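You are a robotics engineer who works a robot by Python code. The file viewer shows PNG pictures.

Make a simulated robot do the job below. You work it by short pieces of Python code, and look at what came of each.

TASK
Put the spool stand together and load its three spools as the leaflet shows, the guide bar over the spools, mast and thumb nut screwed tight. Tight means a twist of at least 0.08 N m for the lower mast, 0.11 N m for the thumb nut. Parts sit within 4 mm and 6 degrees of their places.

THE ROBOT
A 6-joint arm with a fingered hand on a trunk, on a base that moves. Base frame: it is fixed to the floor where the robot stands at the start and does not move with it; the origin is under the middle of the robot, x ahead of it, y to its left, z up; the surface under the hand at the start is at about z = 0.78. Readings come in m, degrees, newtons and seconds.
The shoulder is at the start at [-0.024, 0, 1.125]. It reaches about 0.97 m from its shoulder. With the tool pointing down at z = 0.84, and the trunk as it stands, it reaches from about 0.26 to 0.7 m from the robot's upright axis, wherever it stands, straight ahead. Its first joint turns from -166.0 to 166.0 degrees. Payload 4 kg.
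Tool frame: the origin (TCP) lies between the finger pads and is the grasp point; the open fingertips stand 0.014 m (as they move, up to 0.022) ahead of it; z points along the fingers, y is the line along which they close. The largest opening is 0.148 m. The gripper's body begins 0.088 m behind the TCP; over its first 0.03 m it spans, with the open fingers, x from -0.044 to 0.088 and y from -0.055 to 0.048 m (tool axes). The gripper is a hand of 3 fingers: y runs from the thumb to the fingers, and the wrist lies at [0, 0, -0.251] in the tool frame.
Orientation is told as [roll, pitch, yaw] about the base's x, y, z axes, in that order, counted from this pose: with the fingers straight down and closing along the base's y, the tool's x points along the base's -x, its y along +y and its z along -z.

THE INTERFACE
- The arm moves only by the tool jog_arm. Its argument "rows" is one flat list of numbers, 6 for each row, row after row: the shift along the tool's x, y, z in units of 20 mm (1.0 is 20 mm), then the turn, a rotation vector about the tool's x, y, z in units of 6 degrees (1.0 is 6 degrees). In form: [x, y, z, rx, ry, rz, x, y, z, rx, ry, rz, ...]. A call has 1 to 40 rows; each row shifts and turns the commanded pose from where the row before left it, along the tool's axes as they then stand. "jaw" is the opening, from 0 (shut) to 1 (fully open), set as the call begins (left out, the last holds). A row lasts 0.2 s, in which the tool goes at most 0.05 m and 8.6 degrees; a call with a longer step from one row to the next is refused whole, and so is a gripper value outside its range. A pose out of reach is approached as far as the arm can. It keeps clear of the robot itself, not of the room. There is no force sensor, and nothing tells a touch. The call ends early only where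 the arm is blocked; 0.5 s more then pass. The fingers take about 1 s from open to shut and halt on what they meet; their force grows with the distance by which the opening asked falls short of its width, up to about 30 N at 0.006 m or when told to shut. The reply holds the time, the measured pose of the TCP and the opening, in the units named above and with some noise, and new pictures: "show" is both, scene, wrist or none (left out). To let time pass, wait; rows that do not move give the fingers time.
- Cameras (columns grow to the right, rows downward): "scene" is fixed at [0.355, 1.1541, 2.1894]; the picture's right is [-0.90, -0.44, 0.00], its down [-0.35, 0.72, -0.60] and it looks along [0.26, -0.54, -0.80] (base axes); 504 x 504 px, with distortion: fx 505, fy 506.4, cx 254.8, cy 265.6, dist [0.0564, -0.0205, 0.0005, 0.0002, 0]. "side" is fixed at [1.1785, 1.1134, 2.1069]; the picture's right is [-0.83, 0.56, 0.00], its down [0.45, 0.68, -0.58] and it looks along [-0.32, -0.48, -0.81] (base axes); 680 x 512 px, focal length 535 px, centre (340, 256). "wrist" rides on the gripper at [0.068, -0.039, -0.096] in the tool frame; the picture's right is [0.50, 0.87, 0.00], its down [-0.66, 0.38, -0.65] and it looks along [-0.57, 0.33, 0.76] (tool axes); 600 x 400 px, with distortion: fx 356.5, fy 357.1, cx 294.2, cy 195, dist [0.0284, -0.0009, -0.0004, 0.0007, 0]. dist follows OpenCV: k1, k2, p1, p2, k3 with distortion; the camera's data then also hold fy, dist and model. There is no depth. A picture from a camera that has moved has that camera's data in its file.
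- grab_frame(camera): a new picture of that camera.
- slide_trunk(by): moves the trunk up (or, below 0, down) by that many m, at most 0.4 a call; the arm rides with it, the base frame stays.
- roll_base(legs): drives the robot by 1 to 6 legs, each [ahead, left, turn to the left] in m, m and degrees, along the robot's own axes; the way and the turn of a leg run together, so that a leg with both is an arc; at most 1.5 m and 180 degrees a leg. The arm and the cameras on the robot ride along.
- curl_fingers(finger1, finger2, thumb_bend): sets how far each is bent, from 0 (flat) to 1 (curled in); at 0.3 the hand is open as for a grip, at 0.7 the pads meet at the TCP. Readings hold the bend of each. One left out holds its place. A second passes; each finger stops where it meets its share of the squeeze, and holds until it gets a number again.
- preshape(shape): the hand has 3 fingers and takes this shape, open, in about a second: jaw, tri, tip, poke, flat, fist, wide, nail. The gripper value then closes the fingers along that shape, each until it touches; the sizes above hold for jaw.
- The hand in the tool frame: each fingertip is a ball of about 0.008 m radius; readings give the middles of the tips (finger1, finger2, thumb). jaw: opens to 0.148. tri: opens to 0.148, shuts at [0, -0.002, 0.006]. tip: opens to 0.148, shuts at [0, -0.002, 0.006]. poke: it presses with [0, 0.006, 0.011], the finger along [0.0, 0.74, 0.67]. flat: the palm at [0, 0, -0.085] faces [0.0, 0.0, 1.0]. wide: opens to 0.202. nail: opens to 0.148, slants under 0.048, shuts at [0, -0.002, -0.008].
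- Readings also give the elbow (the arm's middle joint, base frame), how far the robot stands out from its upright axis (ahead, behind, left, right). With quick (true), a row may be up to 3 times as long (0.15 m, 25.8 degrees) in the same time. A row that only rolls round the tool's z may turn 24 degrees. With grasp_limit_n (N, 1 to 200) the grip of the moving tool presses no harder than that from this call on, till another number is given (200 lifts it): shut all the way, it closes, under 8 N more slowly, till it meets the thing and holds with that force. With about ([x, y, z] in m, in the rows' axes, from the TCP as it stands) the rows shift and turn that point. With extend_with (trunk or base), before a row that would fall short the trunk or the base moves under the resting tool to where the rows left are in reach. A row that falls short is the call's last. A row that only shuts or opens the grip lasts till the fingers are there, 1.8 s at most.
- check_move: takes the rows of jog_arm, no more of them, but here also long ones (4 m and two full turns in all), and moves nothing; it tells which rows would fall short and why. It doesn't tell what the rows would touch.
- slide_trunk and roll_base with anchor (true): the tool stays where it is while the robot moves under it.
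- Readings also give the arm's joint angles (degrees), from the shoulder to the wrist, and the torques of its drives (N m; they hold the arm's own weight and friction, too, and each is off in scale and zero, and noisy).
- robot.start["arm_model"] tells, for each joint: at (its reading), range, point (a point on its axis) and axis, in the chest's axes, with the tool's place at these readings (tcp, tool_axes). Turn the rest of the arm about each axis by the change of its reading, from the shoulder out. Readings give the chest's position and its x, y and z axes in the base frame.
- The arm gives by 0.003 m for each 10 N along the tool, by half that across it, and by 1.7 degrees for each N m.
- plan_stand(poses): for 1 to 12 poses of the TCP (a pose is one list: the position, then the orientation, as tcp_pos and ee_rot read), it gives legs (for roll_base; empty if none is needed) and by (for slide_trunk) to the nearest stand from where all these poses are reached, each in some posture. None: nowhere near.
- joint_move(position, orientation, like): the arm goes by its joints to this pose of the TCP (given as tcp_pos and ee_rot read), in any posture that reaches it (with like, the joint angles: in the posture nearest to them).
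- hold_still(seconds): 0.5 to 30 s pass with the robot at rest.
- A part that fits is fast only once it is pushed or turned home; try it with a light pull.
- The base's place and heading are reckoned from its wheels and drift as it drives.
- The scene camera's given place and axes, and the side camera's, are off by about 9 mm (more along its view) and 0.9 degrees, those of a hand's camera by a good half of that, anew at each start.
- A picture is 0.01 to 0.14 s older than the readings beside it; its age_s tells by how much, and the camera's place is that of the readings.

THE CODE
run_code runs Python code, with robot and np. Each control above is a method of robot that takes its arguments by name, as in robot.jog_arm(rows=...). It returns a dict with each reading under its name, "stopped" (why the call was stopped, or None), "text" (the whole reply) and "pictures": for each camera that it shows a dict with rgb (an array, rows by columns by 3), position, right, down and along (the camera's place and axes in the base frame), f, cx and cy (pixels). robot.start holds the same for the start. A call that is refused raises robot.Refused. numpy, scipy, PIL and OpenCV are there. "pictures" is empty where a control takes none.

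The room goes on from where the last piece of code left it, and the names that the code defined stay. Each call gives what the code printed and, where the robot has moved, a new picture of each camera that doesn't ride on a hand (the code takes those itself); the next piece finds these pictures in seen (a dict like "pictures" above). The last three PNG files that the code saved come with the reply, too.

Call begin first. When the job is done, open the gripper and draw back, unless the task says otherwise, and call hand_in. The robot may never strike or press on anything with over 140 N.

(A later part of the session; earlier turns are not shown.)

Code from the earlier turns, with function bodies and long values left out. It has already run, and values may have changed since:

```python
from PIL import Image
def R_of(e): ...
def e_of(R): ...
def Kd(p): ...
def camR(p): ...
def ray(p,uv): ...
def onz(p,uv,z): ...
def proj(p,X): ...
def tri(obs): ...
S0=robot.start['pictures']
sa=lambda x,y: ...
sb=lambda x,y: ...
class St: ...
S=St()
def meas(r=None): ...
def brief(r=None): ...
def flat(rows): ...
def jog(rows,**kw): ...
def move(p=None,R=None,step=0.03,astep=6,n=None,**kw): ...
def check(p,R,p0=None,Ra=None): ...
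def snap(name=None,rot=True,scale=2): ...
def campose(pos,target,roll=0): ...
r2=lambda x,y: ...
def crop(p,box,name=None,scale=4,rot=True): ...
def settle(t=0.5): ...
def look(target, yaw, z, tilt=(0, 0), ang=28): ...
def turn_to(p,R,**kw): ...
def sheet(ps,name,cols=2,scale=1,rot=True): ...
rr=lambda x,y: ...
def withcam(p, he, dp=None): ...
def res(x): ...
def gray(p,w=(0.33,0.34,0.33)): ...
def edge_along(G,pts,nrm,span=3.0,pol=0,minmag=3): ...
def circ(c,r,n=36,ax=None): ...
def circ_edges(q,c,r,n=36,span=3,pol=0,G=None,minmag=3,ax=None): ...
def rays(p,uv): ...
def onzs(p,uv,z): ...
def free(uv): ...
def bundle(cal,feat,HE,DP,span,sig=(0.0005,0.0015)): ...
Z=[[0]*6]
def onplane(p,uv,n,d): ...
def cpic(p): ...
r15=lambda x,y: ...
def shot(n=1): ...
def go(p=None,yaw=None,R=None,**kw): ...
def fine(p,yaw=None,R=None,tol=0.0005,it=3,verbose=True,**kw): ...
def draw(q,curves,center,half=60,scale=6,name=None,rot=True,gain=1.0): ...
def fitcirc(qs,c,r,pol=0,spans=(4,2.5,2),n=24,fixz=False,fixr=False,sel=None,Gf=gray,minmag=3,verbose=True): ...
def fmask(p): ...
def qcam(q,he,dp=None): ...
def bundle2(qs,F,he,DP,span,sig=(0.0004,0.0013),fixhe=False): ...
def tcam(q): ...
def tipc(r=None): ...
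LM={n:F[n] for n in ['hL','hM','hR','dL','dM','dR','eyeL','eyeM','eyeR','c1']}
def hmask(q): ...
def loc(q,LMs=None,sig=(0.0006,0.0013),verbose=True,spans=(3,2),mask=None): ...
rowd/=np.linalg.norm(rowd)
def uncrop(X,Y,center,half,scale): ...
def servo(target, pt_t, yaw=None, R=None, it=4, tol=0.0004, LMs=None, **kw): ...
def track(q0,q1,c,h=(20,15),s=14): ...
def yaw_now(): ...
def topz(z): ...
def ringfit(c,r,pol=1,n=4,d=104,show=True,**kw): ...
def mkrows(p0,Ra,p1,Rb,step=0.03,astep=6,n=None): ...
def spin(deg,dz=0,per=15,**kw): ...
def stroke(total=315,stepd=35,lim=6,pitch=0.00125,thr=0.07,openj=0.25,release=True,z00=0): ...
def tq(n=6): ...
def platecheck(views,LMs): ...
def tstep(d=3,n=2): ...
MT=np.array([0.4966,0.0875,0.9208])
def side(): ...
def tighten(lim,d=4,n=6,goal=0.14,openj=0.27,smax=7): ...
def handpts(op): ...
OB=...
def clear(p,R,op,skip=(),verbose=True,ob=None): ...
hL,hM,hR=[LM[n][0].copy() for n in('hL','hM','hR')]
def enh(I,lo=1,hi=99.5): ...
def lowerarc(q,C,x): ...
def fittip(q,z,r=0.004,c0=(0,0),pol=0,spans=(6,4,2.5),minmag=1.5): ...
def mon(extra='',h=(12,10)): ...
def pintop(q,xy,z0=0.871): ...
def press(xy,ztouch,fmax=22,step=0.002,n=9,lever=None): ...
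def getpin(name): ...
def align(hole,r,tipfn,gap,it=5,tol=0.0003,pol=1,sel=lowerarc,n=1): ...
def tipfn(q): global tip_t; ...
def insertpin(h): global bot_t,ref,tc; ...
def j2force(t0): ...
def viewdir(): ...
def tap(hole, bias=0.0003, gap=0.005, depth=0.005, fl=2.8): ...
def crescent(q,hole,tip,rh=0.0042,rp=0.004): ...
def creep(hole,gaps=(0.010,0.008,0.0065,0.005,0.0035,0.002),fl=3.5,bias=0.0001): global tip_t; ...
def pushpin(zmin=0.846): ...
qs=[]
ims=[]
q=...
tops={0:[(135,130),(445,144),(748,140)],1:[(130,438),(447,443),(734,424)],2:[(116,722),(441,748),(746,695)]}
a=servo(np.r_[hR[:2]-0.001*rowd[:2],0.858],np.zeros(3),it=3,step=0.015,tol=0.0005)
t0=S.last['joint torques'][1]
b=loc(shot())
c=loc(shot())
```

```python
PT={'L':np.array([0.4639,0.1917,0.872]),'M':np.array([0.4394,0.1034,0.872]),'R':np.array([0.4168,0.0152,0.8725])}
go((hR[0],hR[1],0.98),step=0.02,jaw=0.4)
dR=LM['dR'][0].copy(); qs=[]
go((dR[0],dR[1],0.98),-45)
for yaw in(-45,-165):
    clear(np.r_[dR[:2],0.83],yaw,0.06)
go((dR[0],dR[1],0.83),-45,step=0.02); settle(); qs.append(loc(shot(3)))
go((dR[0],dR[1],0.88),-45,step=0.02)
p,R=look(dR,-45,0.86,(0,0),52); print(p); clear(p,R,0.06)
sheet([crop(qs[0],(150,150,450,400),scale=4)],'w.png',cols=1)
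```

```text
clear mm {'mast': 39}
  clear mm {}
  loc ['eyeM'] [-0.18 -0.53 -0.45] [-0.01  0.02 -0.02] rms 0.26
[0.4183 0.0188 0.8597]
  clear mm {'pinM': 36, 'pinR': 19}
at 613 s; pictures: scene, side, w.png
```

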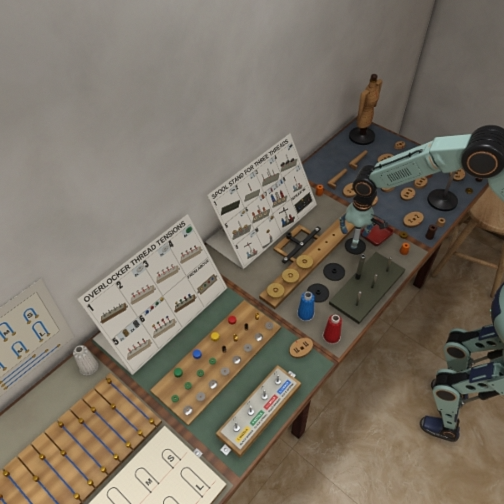

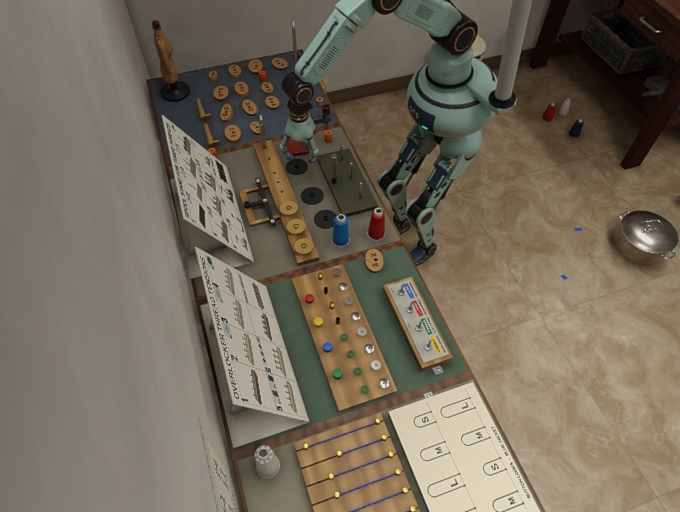

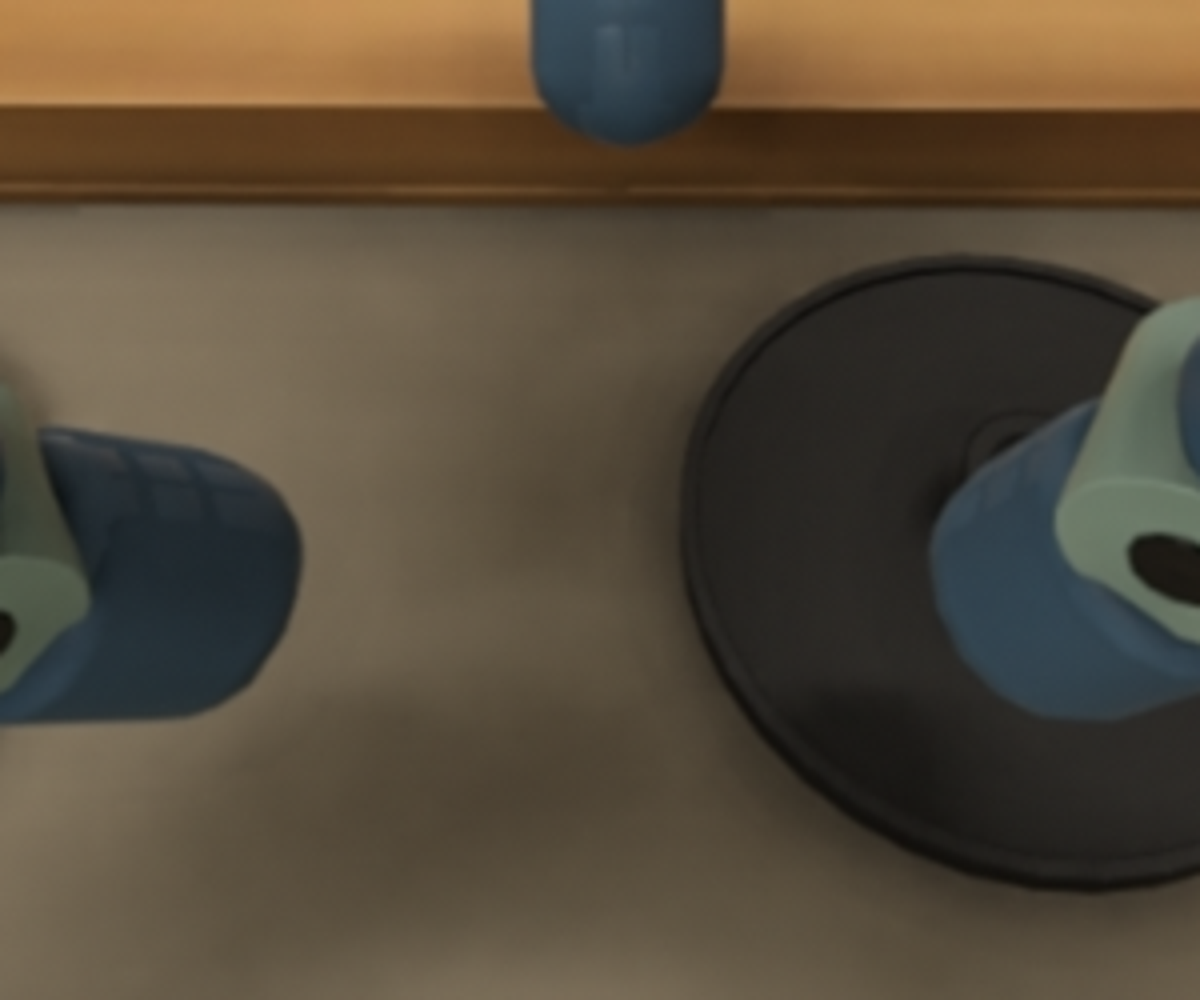

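```python
print(qs[0]['P'],dR,S.p+S.off); print(S.last['text'])
go((0.52,0.03,0.99),-45,jaw=1); p,R=look((0.55,0.0,0.78),-45,1.0,(0,0),30); go(p,R=R); settle(); q=shot(2)
sheet([qs[0],draw(q,[circ(LM[n][0],LM[n][1]) for n in LM],(300,200),(300,200),1)],'w.png',scale=1.5)
A=Image.fromarray(seen['side']['rgb'][110:260,230:400]).resize((680,600),Image.BICUBIC);B=Image.fromarray(S0['side']['rgb'][110:260,230:400]).resize((680,600),Image.BICUBIC); sheet([B,A],'w2.png')
```

```text
[ 0.5565 -0.0148  0.8302] [ 0.5564 -0.0172  0.7829] [ 0.5564 -0.0172  0.8801]
t: 612.7
tcp_pos: [0.5556, -0.0154, 0.8832]
ee_rot: [-0.2, -0.2, -44.8]
opening: 0.0579
shape: tri
bend: [0.54, 0.54, 0.54]
fingertips: [[0.0336, 0.0186, 0.0061], [-0.0334, 0.0177, 0.0059], [0.0007, -0.0386, 0.0066]]
joint angles: [1.4, 40.7, 0.0, 85.7, -0.1, 46.0, -46.5]
joint torques: [0.17, -23.29, 0.32, -6.26, -0.03, 0.07, 0.02]
elbow: [0.2781, -0.0048, 1.3469]
joints allow a turn about the tool's z of: [220.0, -120.0]
trunk travel left (down, up): [-0.275, 0.042]
robot x, y, heading: [-0.0004, 0.0007, -0.2]
stands out: [0.628, 0.278, 0.354, 0.26]
chest position: [-0.055, 0.001, 1.1292]
chest axes: [[0.9912, 0.0, -0.1322], [0.0, 1.0, 0.0], [0.1322, 0.0, 0.9912]]
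at 616 s; pictures: scene, side, w.png, w2.png
```

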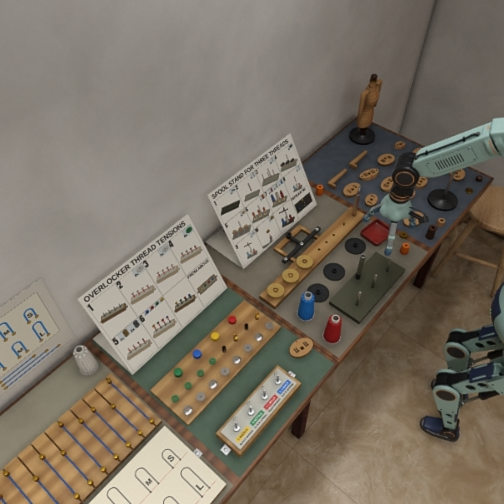

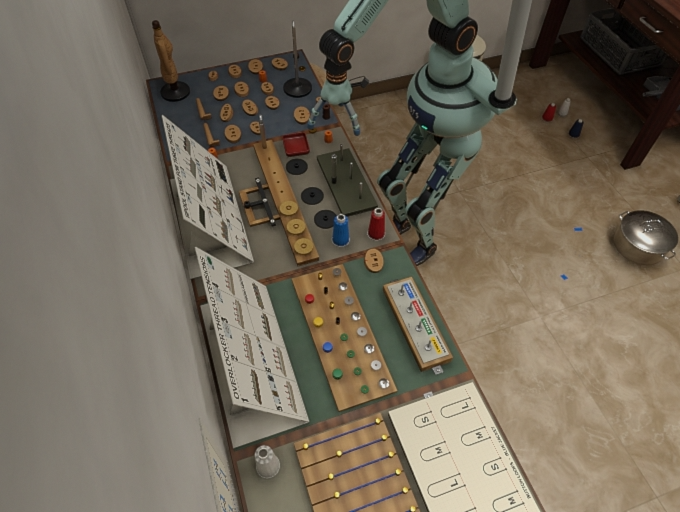

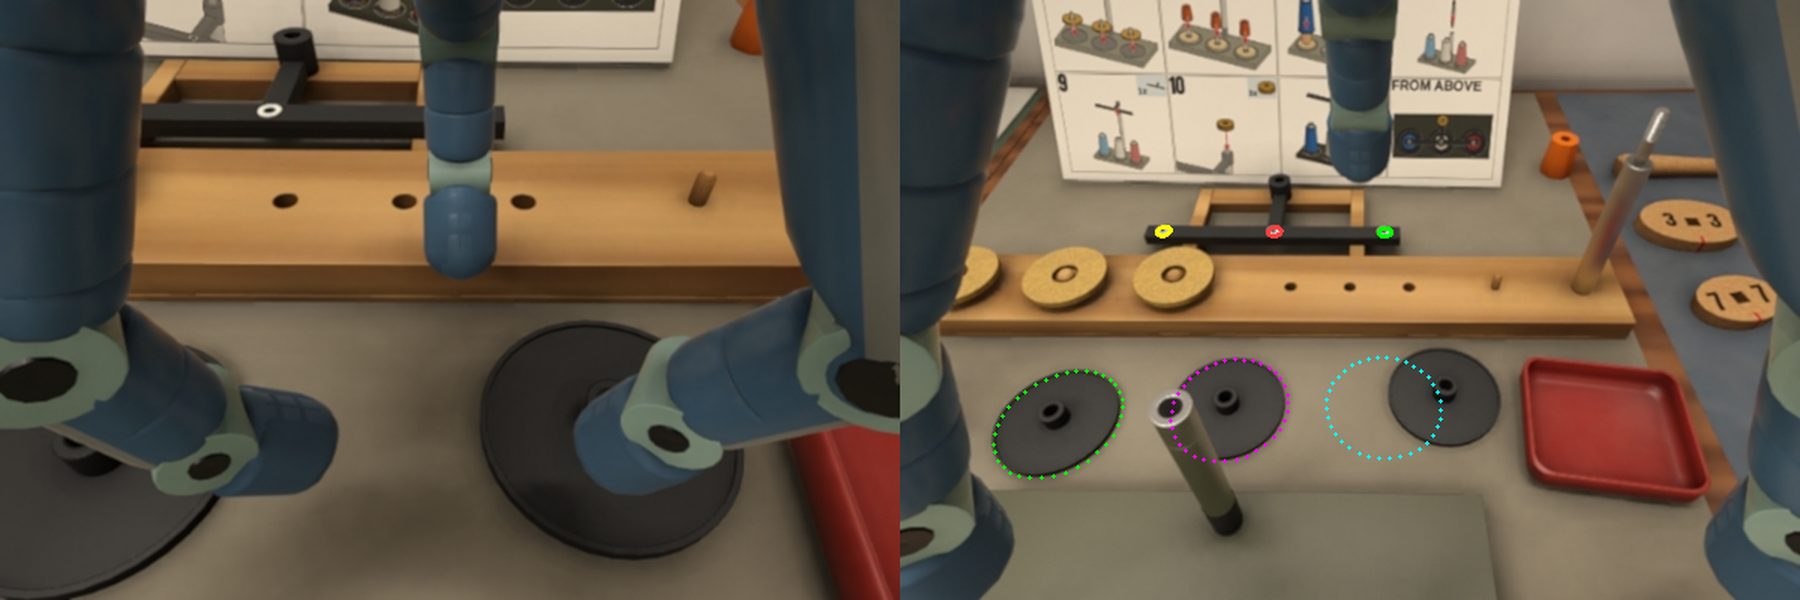

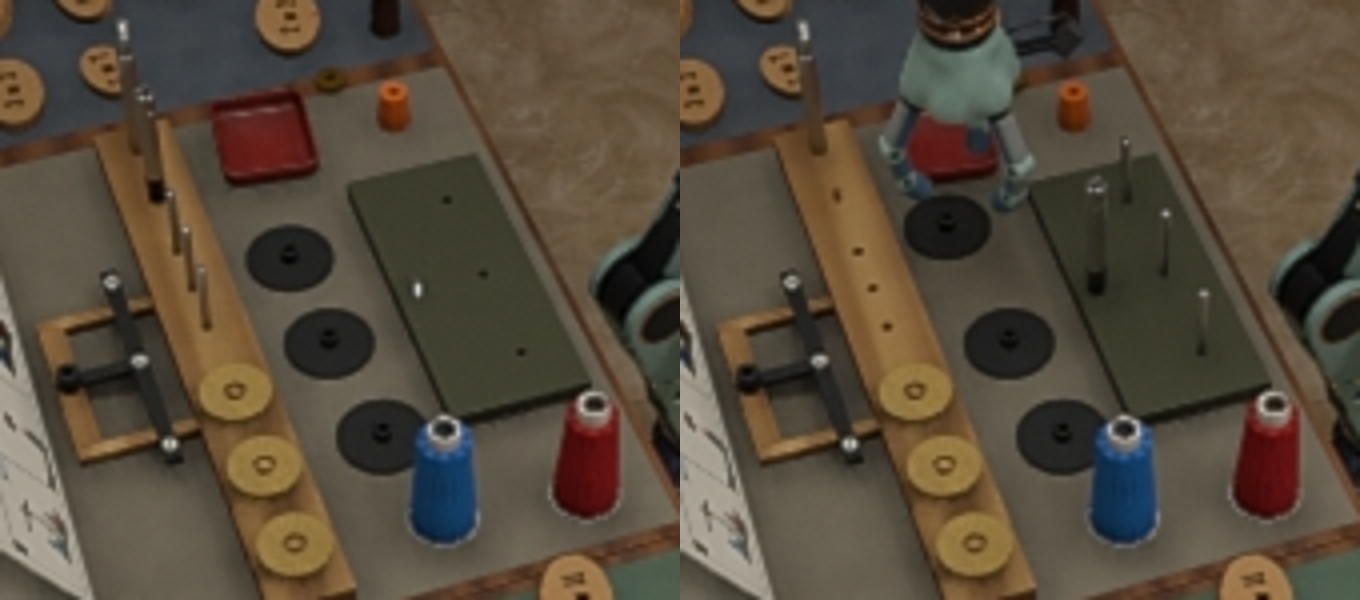

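```python
d0=onz(q,r15(1444,397),0.7828); x=fitcirc([q],d0,0.0386,pol=1,spans=(8,4,2),n=40,fixz=True); dR=x[:3]; LM['dR'][0]=dR.copy()
qs=[]
go((dR[0],dR[1],0.95),-45,jaw=0.4)
for yaw,z in((-45,0.83),(-165,0.83)):
    clear(np.r_[dR[:2],z],yaw,0.06)
    go((dR[0],dR[1],0.86),yaw,step=0.02,astep=8); go((dR[0],dR[1],z),step=0.02); settle(); qs.append(shot(3))
go((dR[0],dR[1],0.86),-45,step=0.02,astep=8)
x=fitcirc(qs+[q],dR,0.0386,pol=1,spans=(4,2),n=60,sel=lambda q,C,x:(lambda u:~hmask(q)[u[:,1],u[:,0]])(np.clip(proj(q,C).astype(int),0,[599,399])))
sheet([draw(k,[circ(x[:3],x[3],60),circ(np.r_[x[:2],0.791],0.008),circ(np.r_[x[:2],0.783],0.008)],(294,100),(100,95),4,gain=2) for k in qs],'w.png')
```

```text
circle [ 0.5542 -0.0593  0.7828  0.0387] rms px 0.27 n 40
  clear mm {}
  clear mm {}
  circle [ 0.5533 -0.0592  0.7835  0.0386] rms px 0.74 n 146
at 628 s; pictures: scene, side, w.png
```

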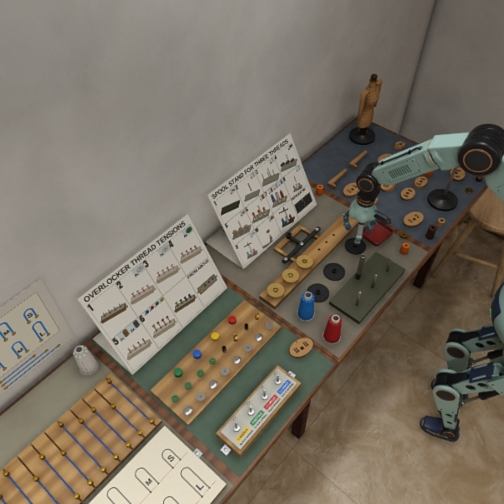

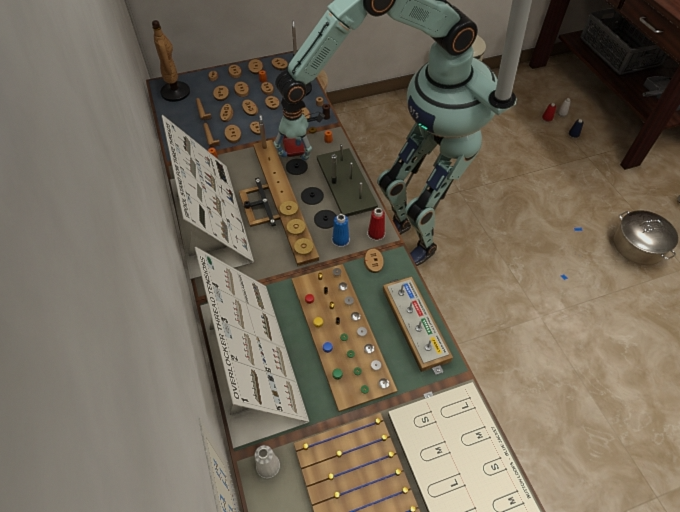

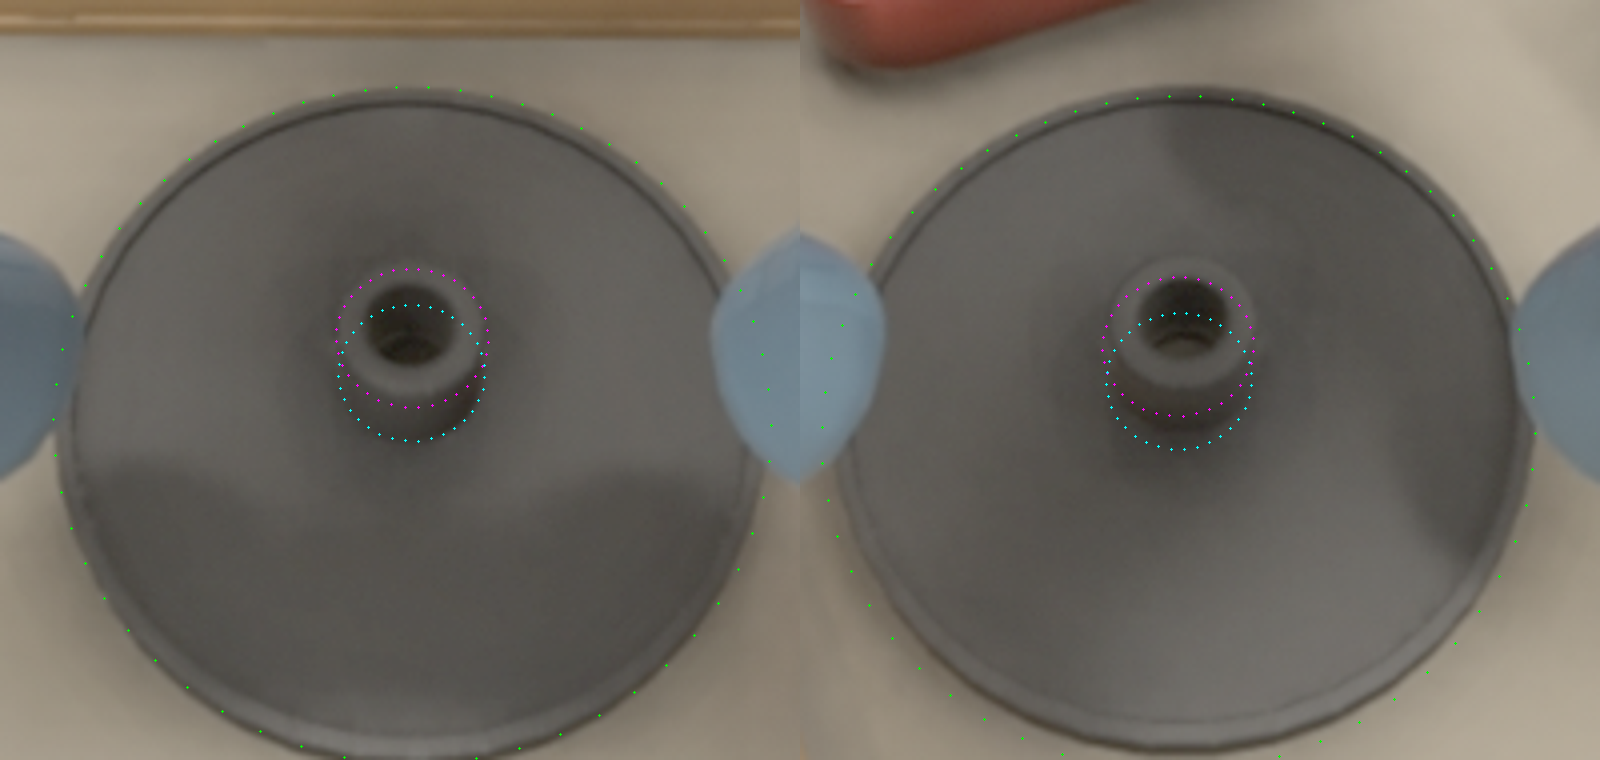

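```python
LM['mast']=[MT.copy(),0.0046,1]
def gg(q): return 255*(gray(q)/255)**0.5
def fithub(q,c,verbose=True): return fitcirc([q],c,0.0047,pol=1,spans=(6,4,2.5,2),n=32,fixz=True,fixr=True,Gf=gg,minmag=2,verbose=verbose)[:3]
for k in qs: fithub(k,np.r_[dR[:2],0.7935])
def center_on(fit,c,z,tol=0.0005,it=4):
    go(np.r_[c[:2],z],step=0.012)
    for i in range(it):
        settle(); q=shot(2); h=fit(q,c); e=(q['P']+q['R']@np.array([0,0,z-c[2]])-h); e[2]=q['P'][2]-z; print(' err',(e*1000).round(1))
        if np.abs(e[:2]).max()<tol or i==it-1: break
        move(S.p-e*0.8); 
    S.off=0.5*(S.off+q['P']-S.p)
    return q,h
def touch(step=0.001,n=8,fl=2.0):
    settle(); t0=S.last['joint torques'][1]; out=[]
    for i in range(n):
        move(S.p-[0,0,step]); f=j2force(t0); out.append((S.last['tcp_pos'][2],round(f,1)))
        if f>fl: break
    print(' touch',out); return f>fl
jog(Z*2,jaw=0.18)
q,h=center_on(lambda q,c:fithub(q,c,False),np.r_[dR[:2],0.7935],0.815)
go(np.r_[(S.p+S.off)[:2],0.802],step=0.005); touch(); a=shot()
move(S.p+[0,0,0.001]); jog(Z*5,jaw=0,grasp_limit_n=7); settle(); b=shot(); print(S.last['opening'],S.last['fingertips'],S.last['joint torques'])
move(S.p+[0,0,0.012],step=0.003); settle(); c=shot();print(S.last['opening'],S.last['fingertips'],S.last['joint torques'])
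sheet([draw(k,[],(294,130),(130,120),2,gain=2) for k in (a,b,c)],'w.png',cols=3)
```

```text
circle [ 0.5533 -0.059   0.7935  0.0047] rms px 0.2 n 32
  circle [ 0.5517 -0.0601  0.7935  0.0047] rms px 0.17 n 32
 err [-0.3  3.2  2. ]
 err [-0.1  0.2  0.6]
 touch [(0.8011, np.float64(0.6)), (0.7999, np.float64(0.4)), (0.7986, np.float64(0.8)), (0.7985, np.float64(1.7)), (0.7984, np.float64(4.2))]
0.0125 [[0.0125, 0.0067, 0.0053], [-0.0114, 0.0058, 0.0061], [0.0001, -0.0134, 0.0054]] [0.7, -25.0, 0.24, -5.56, -0.01, -0.02, -0.01]
0.0124 [[0.0125, 0.0067, 0.0053], [-0.0114, 0.0058, 0.0061], [0.0001, -0.0134, 0.0054]] [0.68, -24.92, 0.37, -5.59, -0.01, -0.01, 0.0]
at 641 s; pictures: scene, side, w.png
```

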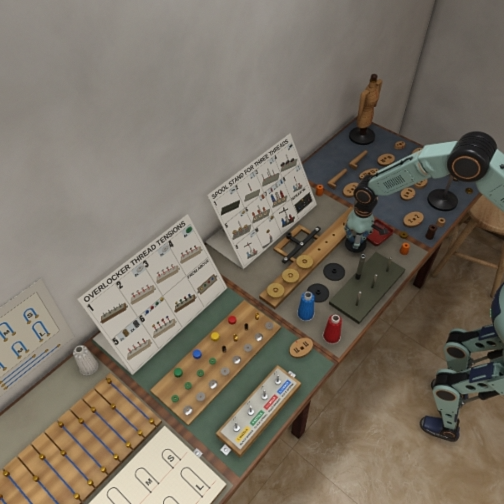

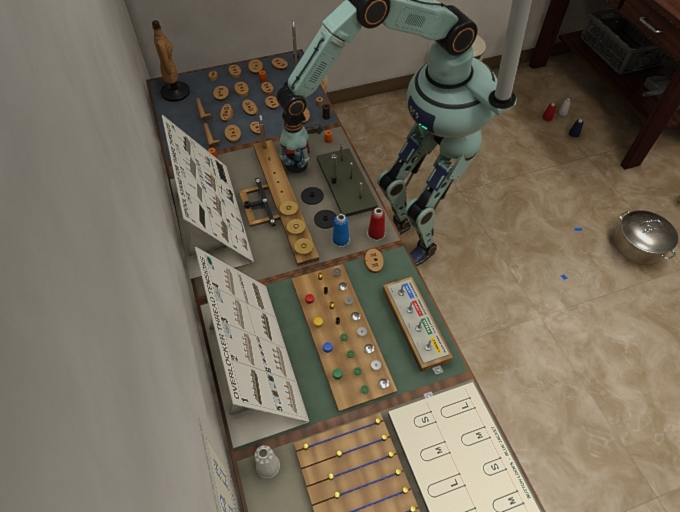

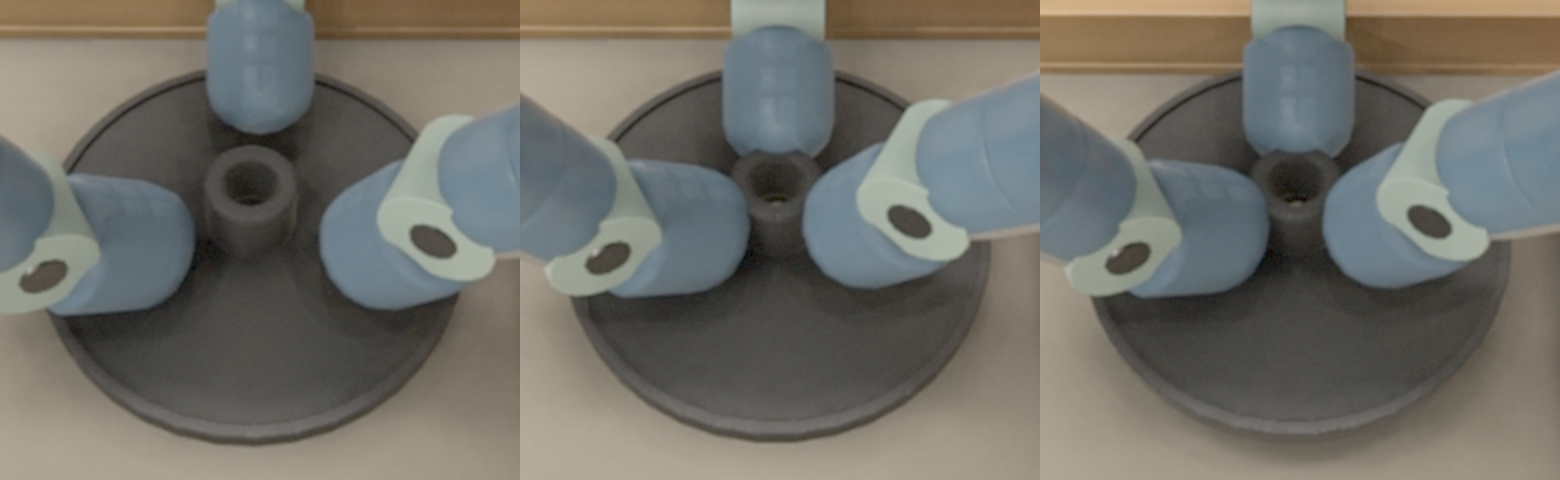

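```python
LM.pop('dR')
def inhand_disc(q):
    T=tcam(q); sel=lambda q_,C,x:(lambda u:~hmask(q)[u[:,1],u[:,0]])(np.clip(proj(q_,C).astype(int),0,[599,399]))
    h=fitcirc([T],np.r_[tipc()[0],0.0035],0.0047,pol=1,spans=(4,2.5,2),n=32,fixz=True,fixr=True,Gf=gg,minmag=1.5,verbose=False)[:3]
    print(' hub',(h*1000).round(1),'tips',tipc()[0]*1000); return h
go(np.r_[dR[:2],0.93],step=0.02); go((0.49,-0.03,0.96)); go(np.r_[PT['R'][:2],0.96]); clear(np.r_[hR[:2],0.818],-45,0.02,['pinR'])
settle(); q=shot(2); h=inhand_disc(q)
bore_t=np.r_[0.5*(h[:2]+tipc()[0]),0.018]
q=servo(PT['R']+[0,0,0.004],bore_t,step=0.015,tol=0.0004)
def feel(dz,step=0.0015,fl=2.5,show=None):
    settle(); t0=S.last['joint torques'][1]; out=[]; ok=True; n=int(round(dz/step))
    for i in range(n):
        move(S.p-[0,0,step]); f=j2force(t0); out.append((S.last['tcp_pos'][2],float(round(f,1))))
        if show is not None: show.append(shot())
        if f>fl: ok=False; break
    print(' feel',out); return ok
sh=[q]; ok=feel(0.012,show=sh); print(ok)
sheet([draw(k,[circ(PT['R'],0.003)],(294,150),(45,45),4,gain=2) for k in sh],'w.png',cols=5)
```

```text
clear mm {'pinM': 40}
 hub [ 0.1 -0.1  3.5] tips [ 0.7 -0.2]
  loc ['dM', 'eyeM', 'c1'] [ 0.02  0.26 -0.02] [ 0.01 -0.04  0.02] rms 0.4
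 err mm [-0.21 -1.25  0.67]
  loc ['dM', 'eyeM', 'c1'] [-0.47 -0.43 -0.89] [-0.03  0.05  0.03] rms 0.4
 err mm [0.22 0.15 0.72]
 feel [(0.8937, -0.9), (0.8919, -0.5), (0.8893, -0.4), (0.888, -0.7), (0.8877, 0.2), (0.8864, -0.2), (0.884, -0.2), (0.8842, -0.2)]
True
at 653 s; pictures: scene, side, w.png
```

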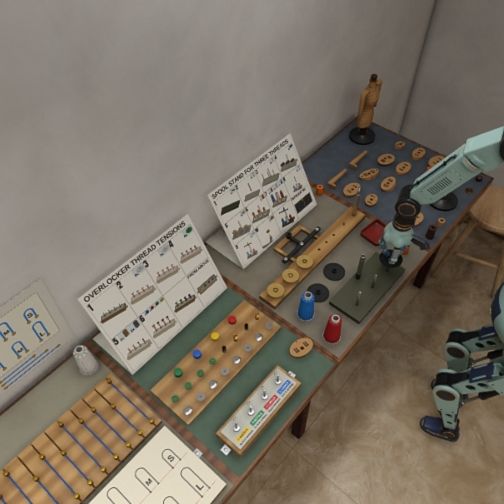

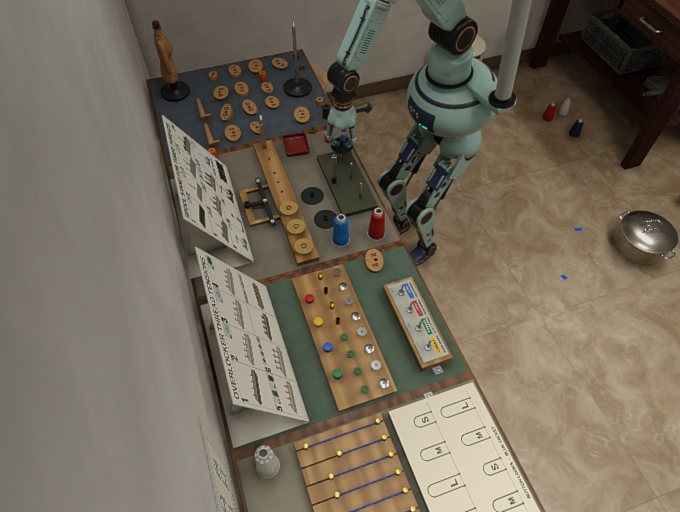

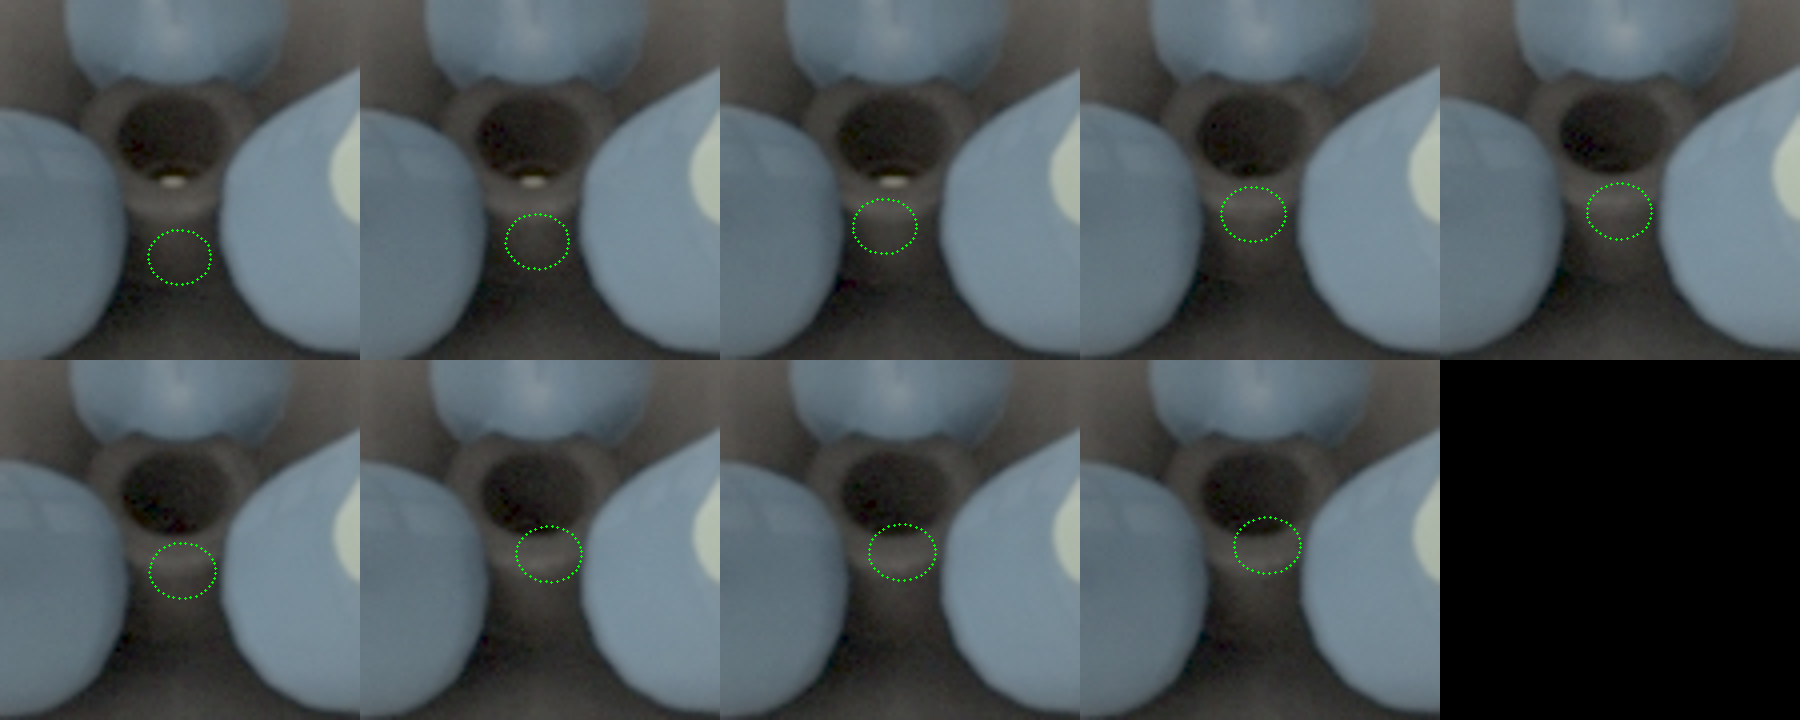

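```python
def slide(xy,z,step=0.005,fl=4.0,show=None):
    settle(); t0=np.array(S.last['joint torques']); p0=S.p.copy(); p1=np.r_[xy,z]-S.off; n=int(np.ceil((p0[2]-p1[2])/step)); out=[]
    for i in range(1,n+1):
        move(p0+(p1-p0)*i/n); f=j2force(t0[1]); t=S.last['joint torques']; out.append((S.last['tcp_pos'][2],float(round(f,1)),round(t[0]-t0[0],1),round(t[5]-t0[5],1)))
        if f>fl or abs(t[0]-t0[0])>3 or abs(t[5]-t0[5])>1.5: print(' slide stopped',out); return False
    print(' slide',[tuple(float(v) for v in o) for o in out[::3]]); return True
base=(S.p+S.off)[:2]+hR[:2]-PT['R'][:2]
ok=slide(base,0.823); a=shot()
if ok:
    touch(fl=2.5); b=shot(); move(S.p+[0,0,0.0015]); jog(Z*3,jaw=0.18); move(S.p+[0,0,0.02],step=0.006); go(np.r_[base,0.90],step=0.02); settle(); c=shot()
    sheet([draw(k,[],(294,130),(130,130),2,gain=1.7) for k in (a,b,c)],'w.png',cols=3)
```

```text
slide [(0.8785, -1.5, 0.2, 0.0), (0.865, -0.2, 0.1, -0.1), (0.8504, -0.5, 0.2, -0.1), (0.8369, -3.6, 0.2, -0.0), (0.8223, -2.7, 0.2, 0.3)]
 touch [(0.8223, np.float64(0.1)), (0.8202, np.float64(0.3)), (0.8197, np.float64(0.0)), (0.8197, np.float64(0.1)), (0.8177, np.float64(0.1)), (0.8182, np.float64(2.1)), (0.8181, np.float64(7.7))]
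at 669 s; pictures: scene, side, w.png
```

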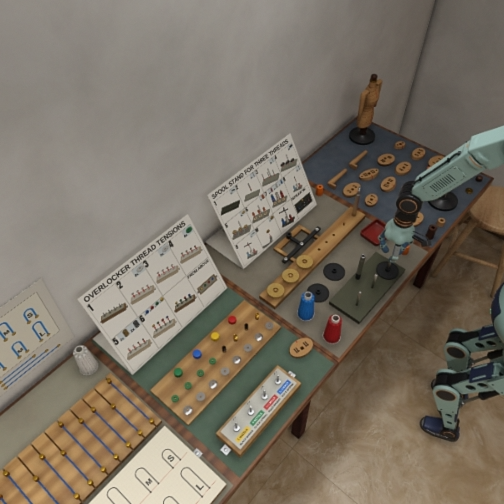

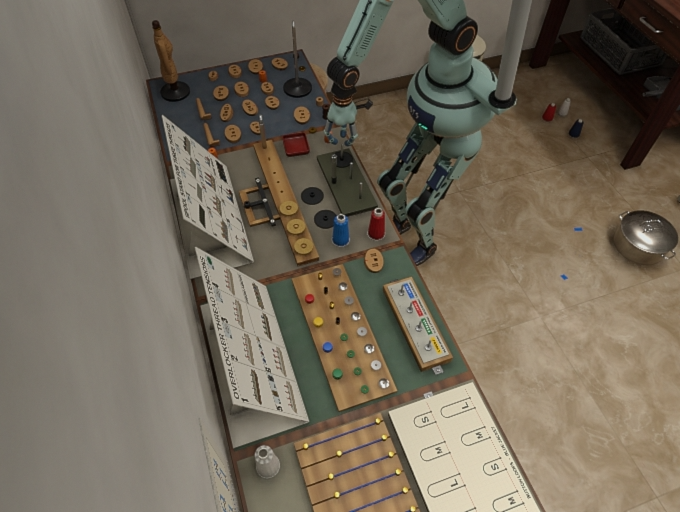

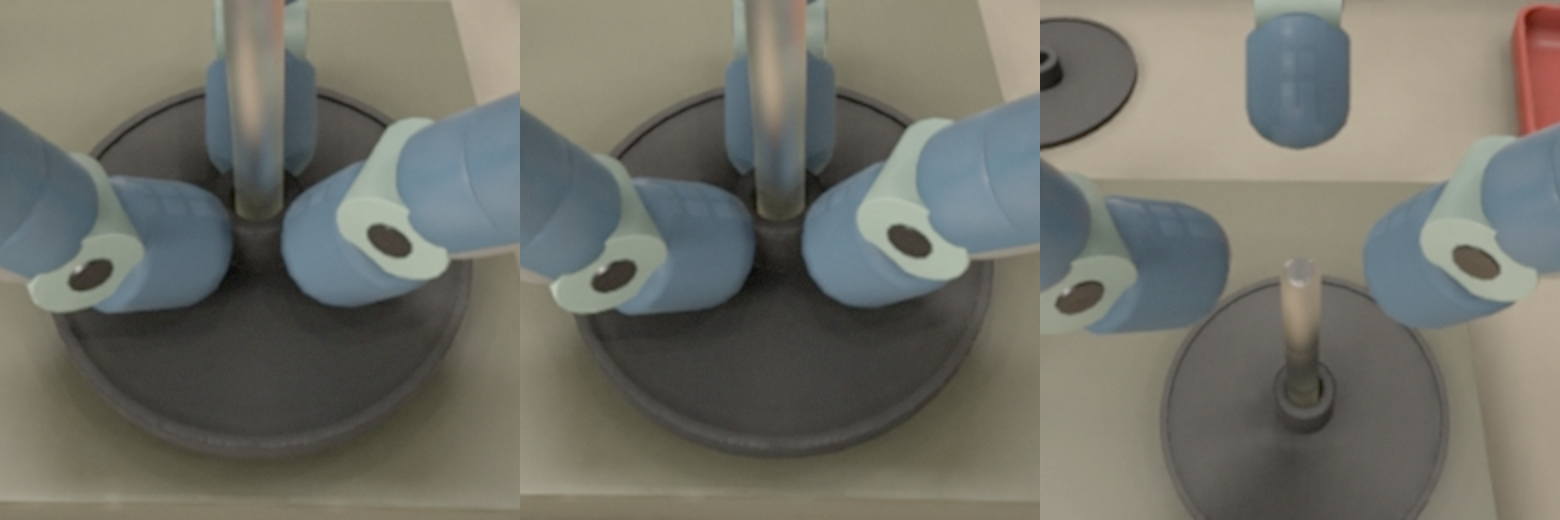

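```python
S.yaw=-45
def yawto(y,p=None,**kw):
    # unwrapped yaw, so that the wrist takes the right way round
    n=max(1,int(np.ceil(abs(y-S.yaw)/120))); p0=S.p+S.off; p=p0 if p is None else np.array(p,float); y0=S.yaw
    for i in range(1,n+1): go(p0+(p-p0)*i/n,y0+(y-y0)*i/n,astep=8,**kw)
    S.yaw=y
for n in('dM','dL'):
    for y in(-150,-105,-45,-7,15): print(n,y,clear(np.r_[LM[n][0][:2],0.798],y,0.027,verbose=False))
for y in(-105,-45,-7,15): print('L',y,clear(np.r_[hL[:2],0.818],y,0.027,['pinL'],verbose=False),'M',clear(np.r_[hM[:2],0.818],y,0.027,['pinM'],verbose=False))
def getdisc(n,yaw):
    c=LM.pop(n)[0]; go(np.r_[(S.p+S.off)[:2],0.98],step=0.02,jaw=0.18); yawto(yaw,np.r_[c[:2],0.98]); go(np.r_[c[:2],0.85],step=0.02); settle(); q=shot(2)
    h=fithub(q,np.r_[c[:2],0.795]); draw(q,[circ(h,0.0047)],(294,130),(130,120),2,'w.png',gain=2)
    assert np.linalg.norm(h[:2]-c[:2])<0.003
    q,h=center_on(lambda q,c:fithub(q,c,False),h,0.815); assert np.linalg.norm(h[:2]-c[:2])<0.003
    v=gray(q)[tuple(proj(q,h)[0].round().astype(int)[::-1])]; print('bore grey',v); assert v<35
    go(np.r_[(S.p+S.off)[:2],0.802],step=0.005); touch(); a=shot()
    move(S.p+[0,0,0.001]); jog(Z*5,jaw=0,grasp_limit_n=7); settle(); b=shot(); print(S.last['opening'],S.last['tcp_pos'])
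    move(S.p+[0,0,0.012],step=0.003); settle(); c=shot();print(S.last['opening'],S.last['fingertips'])
    sheet([draw(k,[],(294,130),(130,120),2,gain=2) for k in (a,b,c)],'w.png',cols=3)
getdisc('dM',-150)
```

```text
dM -150 {'mast': 17}
dM -105 {'mast': 16}
dM -45 {'mast': -19}
dM -7 {'mast': -11}
dM 15 {'mast': 16}
dL -150 {'blue': 8}
dL -105 {'blue': -1}
dL -45 {'blue': 24, 'pinL': 40}
dL -7 {'mast': 39, 'blue': 37}
dL 15 {'mast': 26, 'blue': 30}
L -105 {'mast': 39, 'pinM': 38} M {'mast': 2, 'pinL': 33, 'pinR': 38}
L -45 {'pinM': 38} M {'mast': -11, 'pinL': 38, 'pinR': 38}
L -7 {'mast': 36, 'pinM': 27} M {'mast': 6, 'pinR': 27}
L 15 {'mast': 39, 'pinM': 38} M {'mast': -2, 'pinL': 38, 'pinR': 38}
  circle [0.5811 0.0834 0.795  0.0047] rms px 0.17 n 32
 err [-1.4  2.4 -1.1]
 err [-0.   0.5 -0.2]
 err [ 0.6 -0.1  0.3]
 err [ 0.5 -0.1  0.3]
bore grey 1.6700000000000002
 touch [(0.8013, np.float64(0.2)), (0.7995, np.float64(0.1)), (0.7988, np.float64(-0.3)), (0.7987, np.float64(3.6))]
0.013 [0.5823, 0.0828, 0.7983]
0.0131 [[0.0115, 0.0068, 0.0051], [-0.0121, 0.0068, 0.005], [0.0002, -0.0122, 0.0061]]
at 688 s; pictures: scene, side, w.png
```

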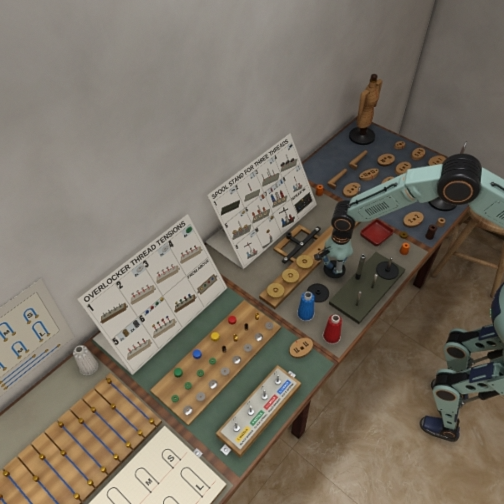

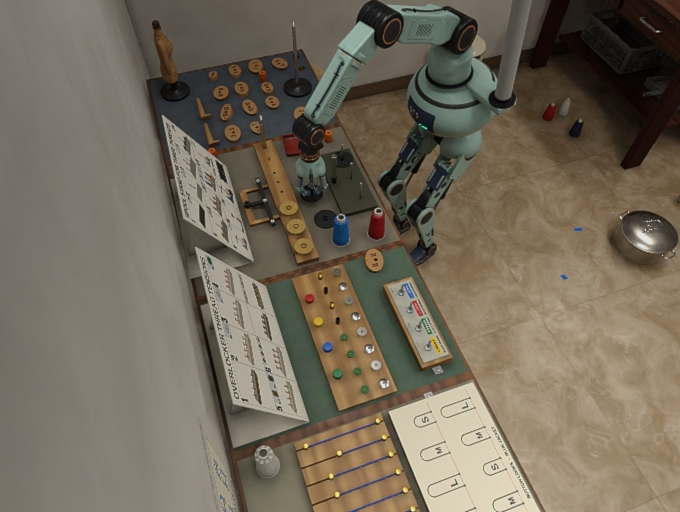

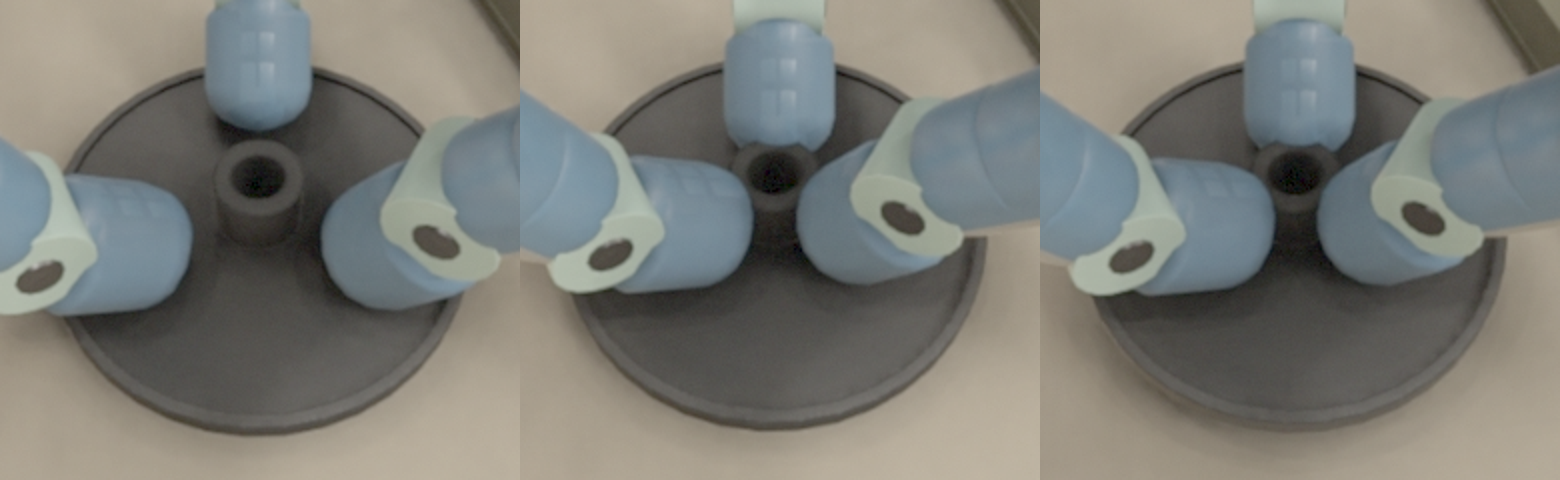

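```python
def putdisc(k,yaw,hb):
    go(np.r_[(S.p+S.off)[:2],0.985],step=0.02); yawto(yaw,np.r_[PT[k][:2],0.985])
    settle(); q=shot(2); h=inhand_disc(q)
    bore_t=np.r_[0.7*h[:2]+0.3*tipc()[0],0.018]
    q=servo(PT[k]+[0,0,0.004],bore_t,step=0.015,tol=0.0004)
    sh=[q]; ok=feel(0.021,show=sh); print(ok)
    sheet([draw(j,[circ(PT[k],0.003)],(294,150),(45,45),3,gain=2) for j in sh[::2]],'w.png',cols=4)
    return ok
def finishdisc(k,hb):
    base=(S.p+S.off)[:2]+hb[:2]-PT[k][:2]
    ok=slide(base,0.845) and slide(base,0.823,step=0.003); a=shot()
    if ok:
        touch(fl=2.0); b=shot(); move(S.p+[0,0,0.0015]); jog(Z*3,jaw=0.16); move(S.p+[0,0,0.03],step=0.006); go(np.r_[base,0.90],step=0.02); settle(); c=shot()
        sheet([draw(j,[],(294,130),(130,130),2,gain=1.7) for j in (a,b,c)],'w2.png',cols=3)
ok=putdisc('M',-7,hM)
```

```text
hub [-0.3  1.   3.5] tips [1.  0.6]
  loc ['eyeL', 'mast'] [-0.04 -0.14  0.39] [-0.02  0.02 -0.03] rms 0.34
 err mm [ 0.27  1.12 -0.38]
  loc ['eyeL', 'mast'] [-0.39  0.44 -0.09] [0.   0.01 0.01] rms 0.35
 err mm [-0.83  0.63 -0.21]
  loc ['eyeL', 'mast'] [-0.46  0.57 -0.09] [-0.    0.01  0.01] rms 0.37
 err mm [ 0.07 -0.22  0.47]
 feel [(0.8918, 1.1), (0.891, -0.5), (0.8896, 0.3), (0.8887, -0.6), (0.8875, -0.1), (0.887, 0.3), (0.884, 0.3), (0.8824, 0.4), (0.8821, -0.3), (0.8797, -0.5), (0.8781, -0.5), (0.8778, -0.9), (0.8753, -0.1), (0.8744, 0.1)]
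True
at 707 s; pictures: scene, side, w.png
```

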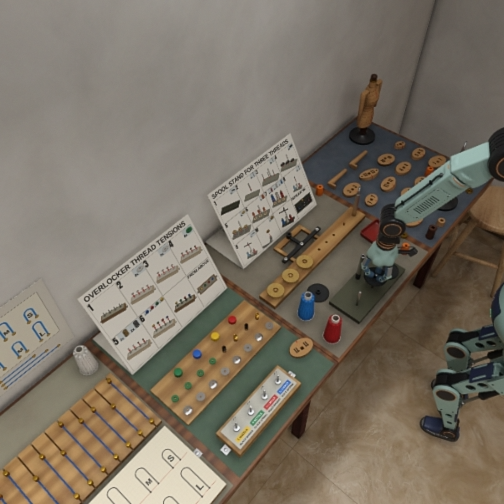

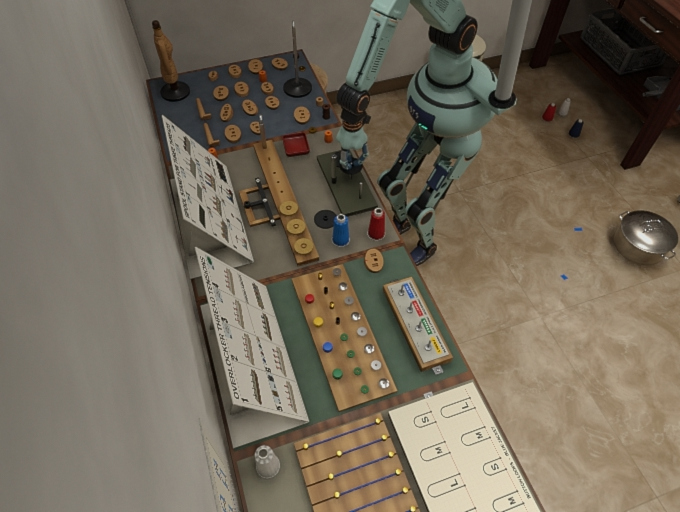

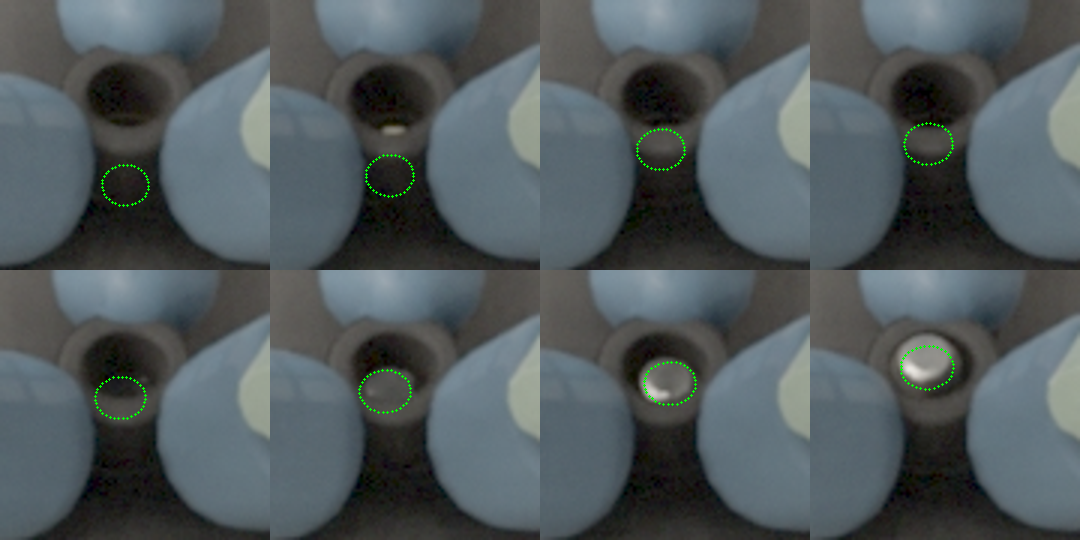

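```python
finishdisc('M',hM)
```

```text
slide [(0.8695, -0.2, 0.1, -0.1), (0.8556, 0.4, 0.1, -0.1)]
 slide [(0.8423, 0.1, -0.1, -0.2), (0.8339, -1.1, -0.3, -0.2), (0.825, -1.5, -0.3, -0.3)]
 touch [(0.8215, np.float64(0.7)), (0.8194, np.float64(-0.1)), (0.8193, np.float64(0.3)), (0.8193, np.float64(0.1)), (0.8179, np.float64(-0.2)), (0.8184, np.float64(4.2))]
at 724 s; pictures: scene, side, w2.png
```

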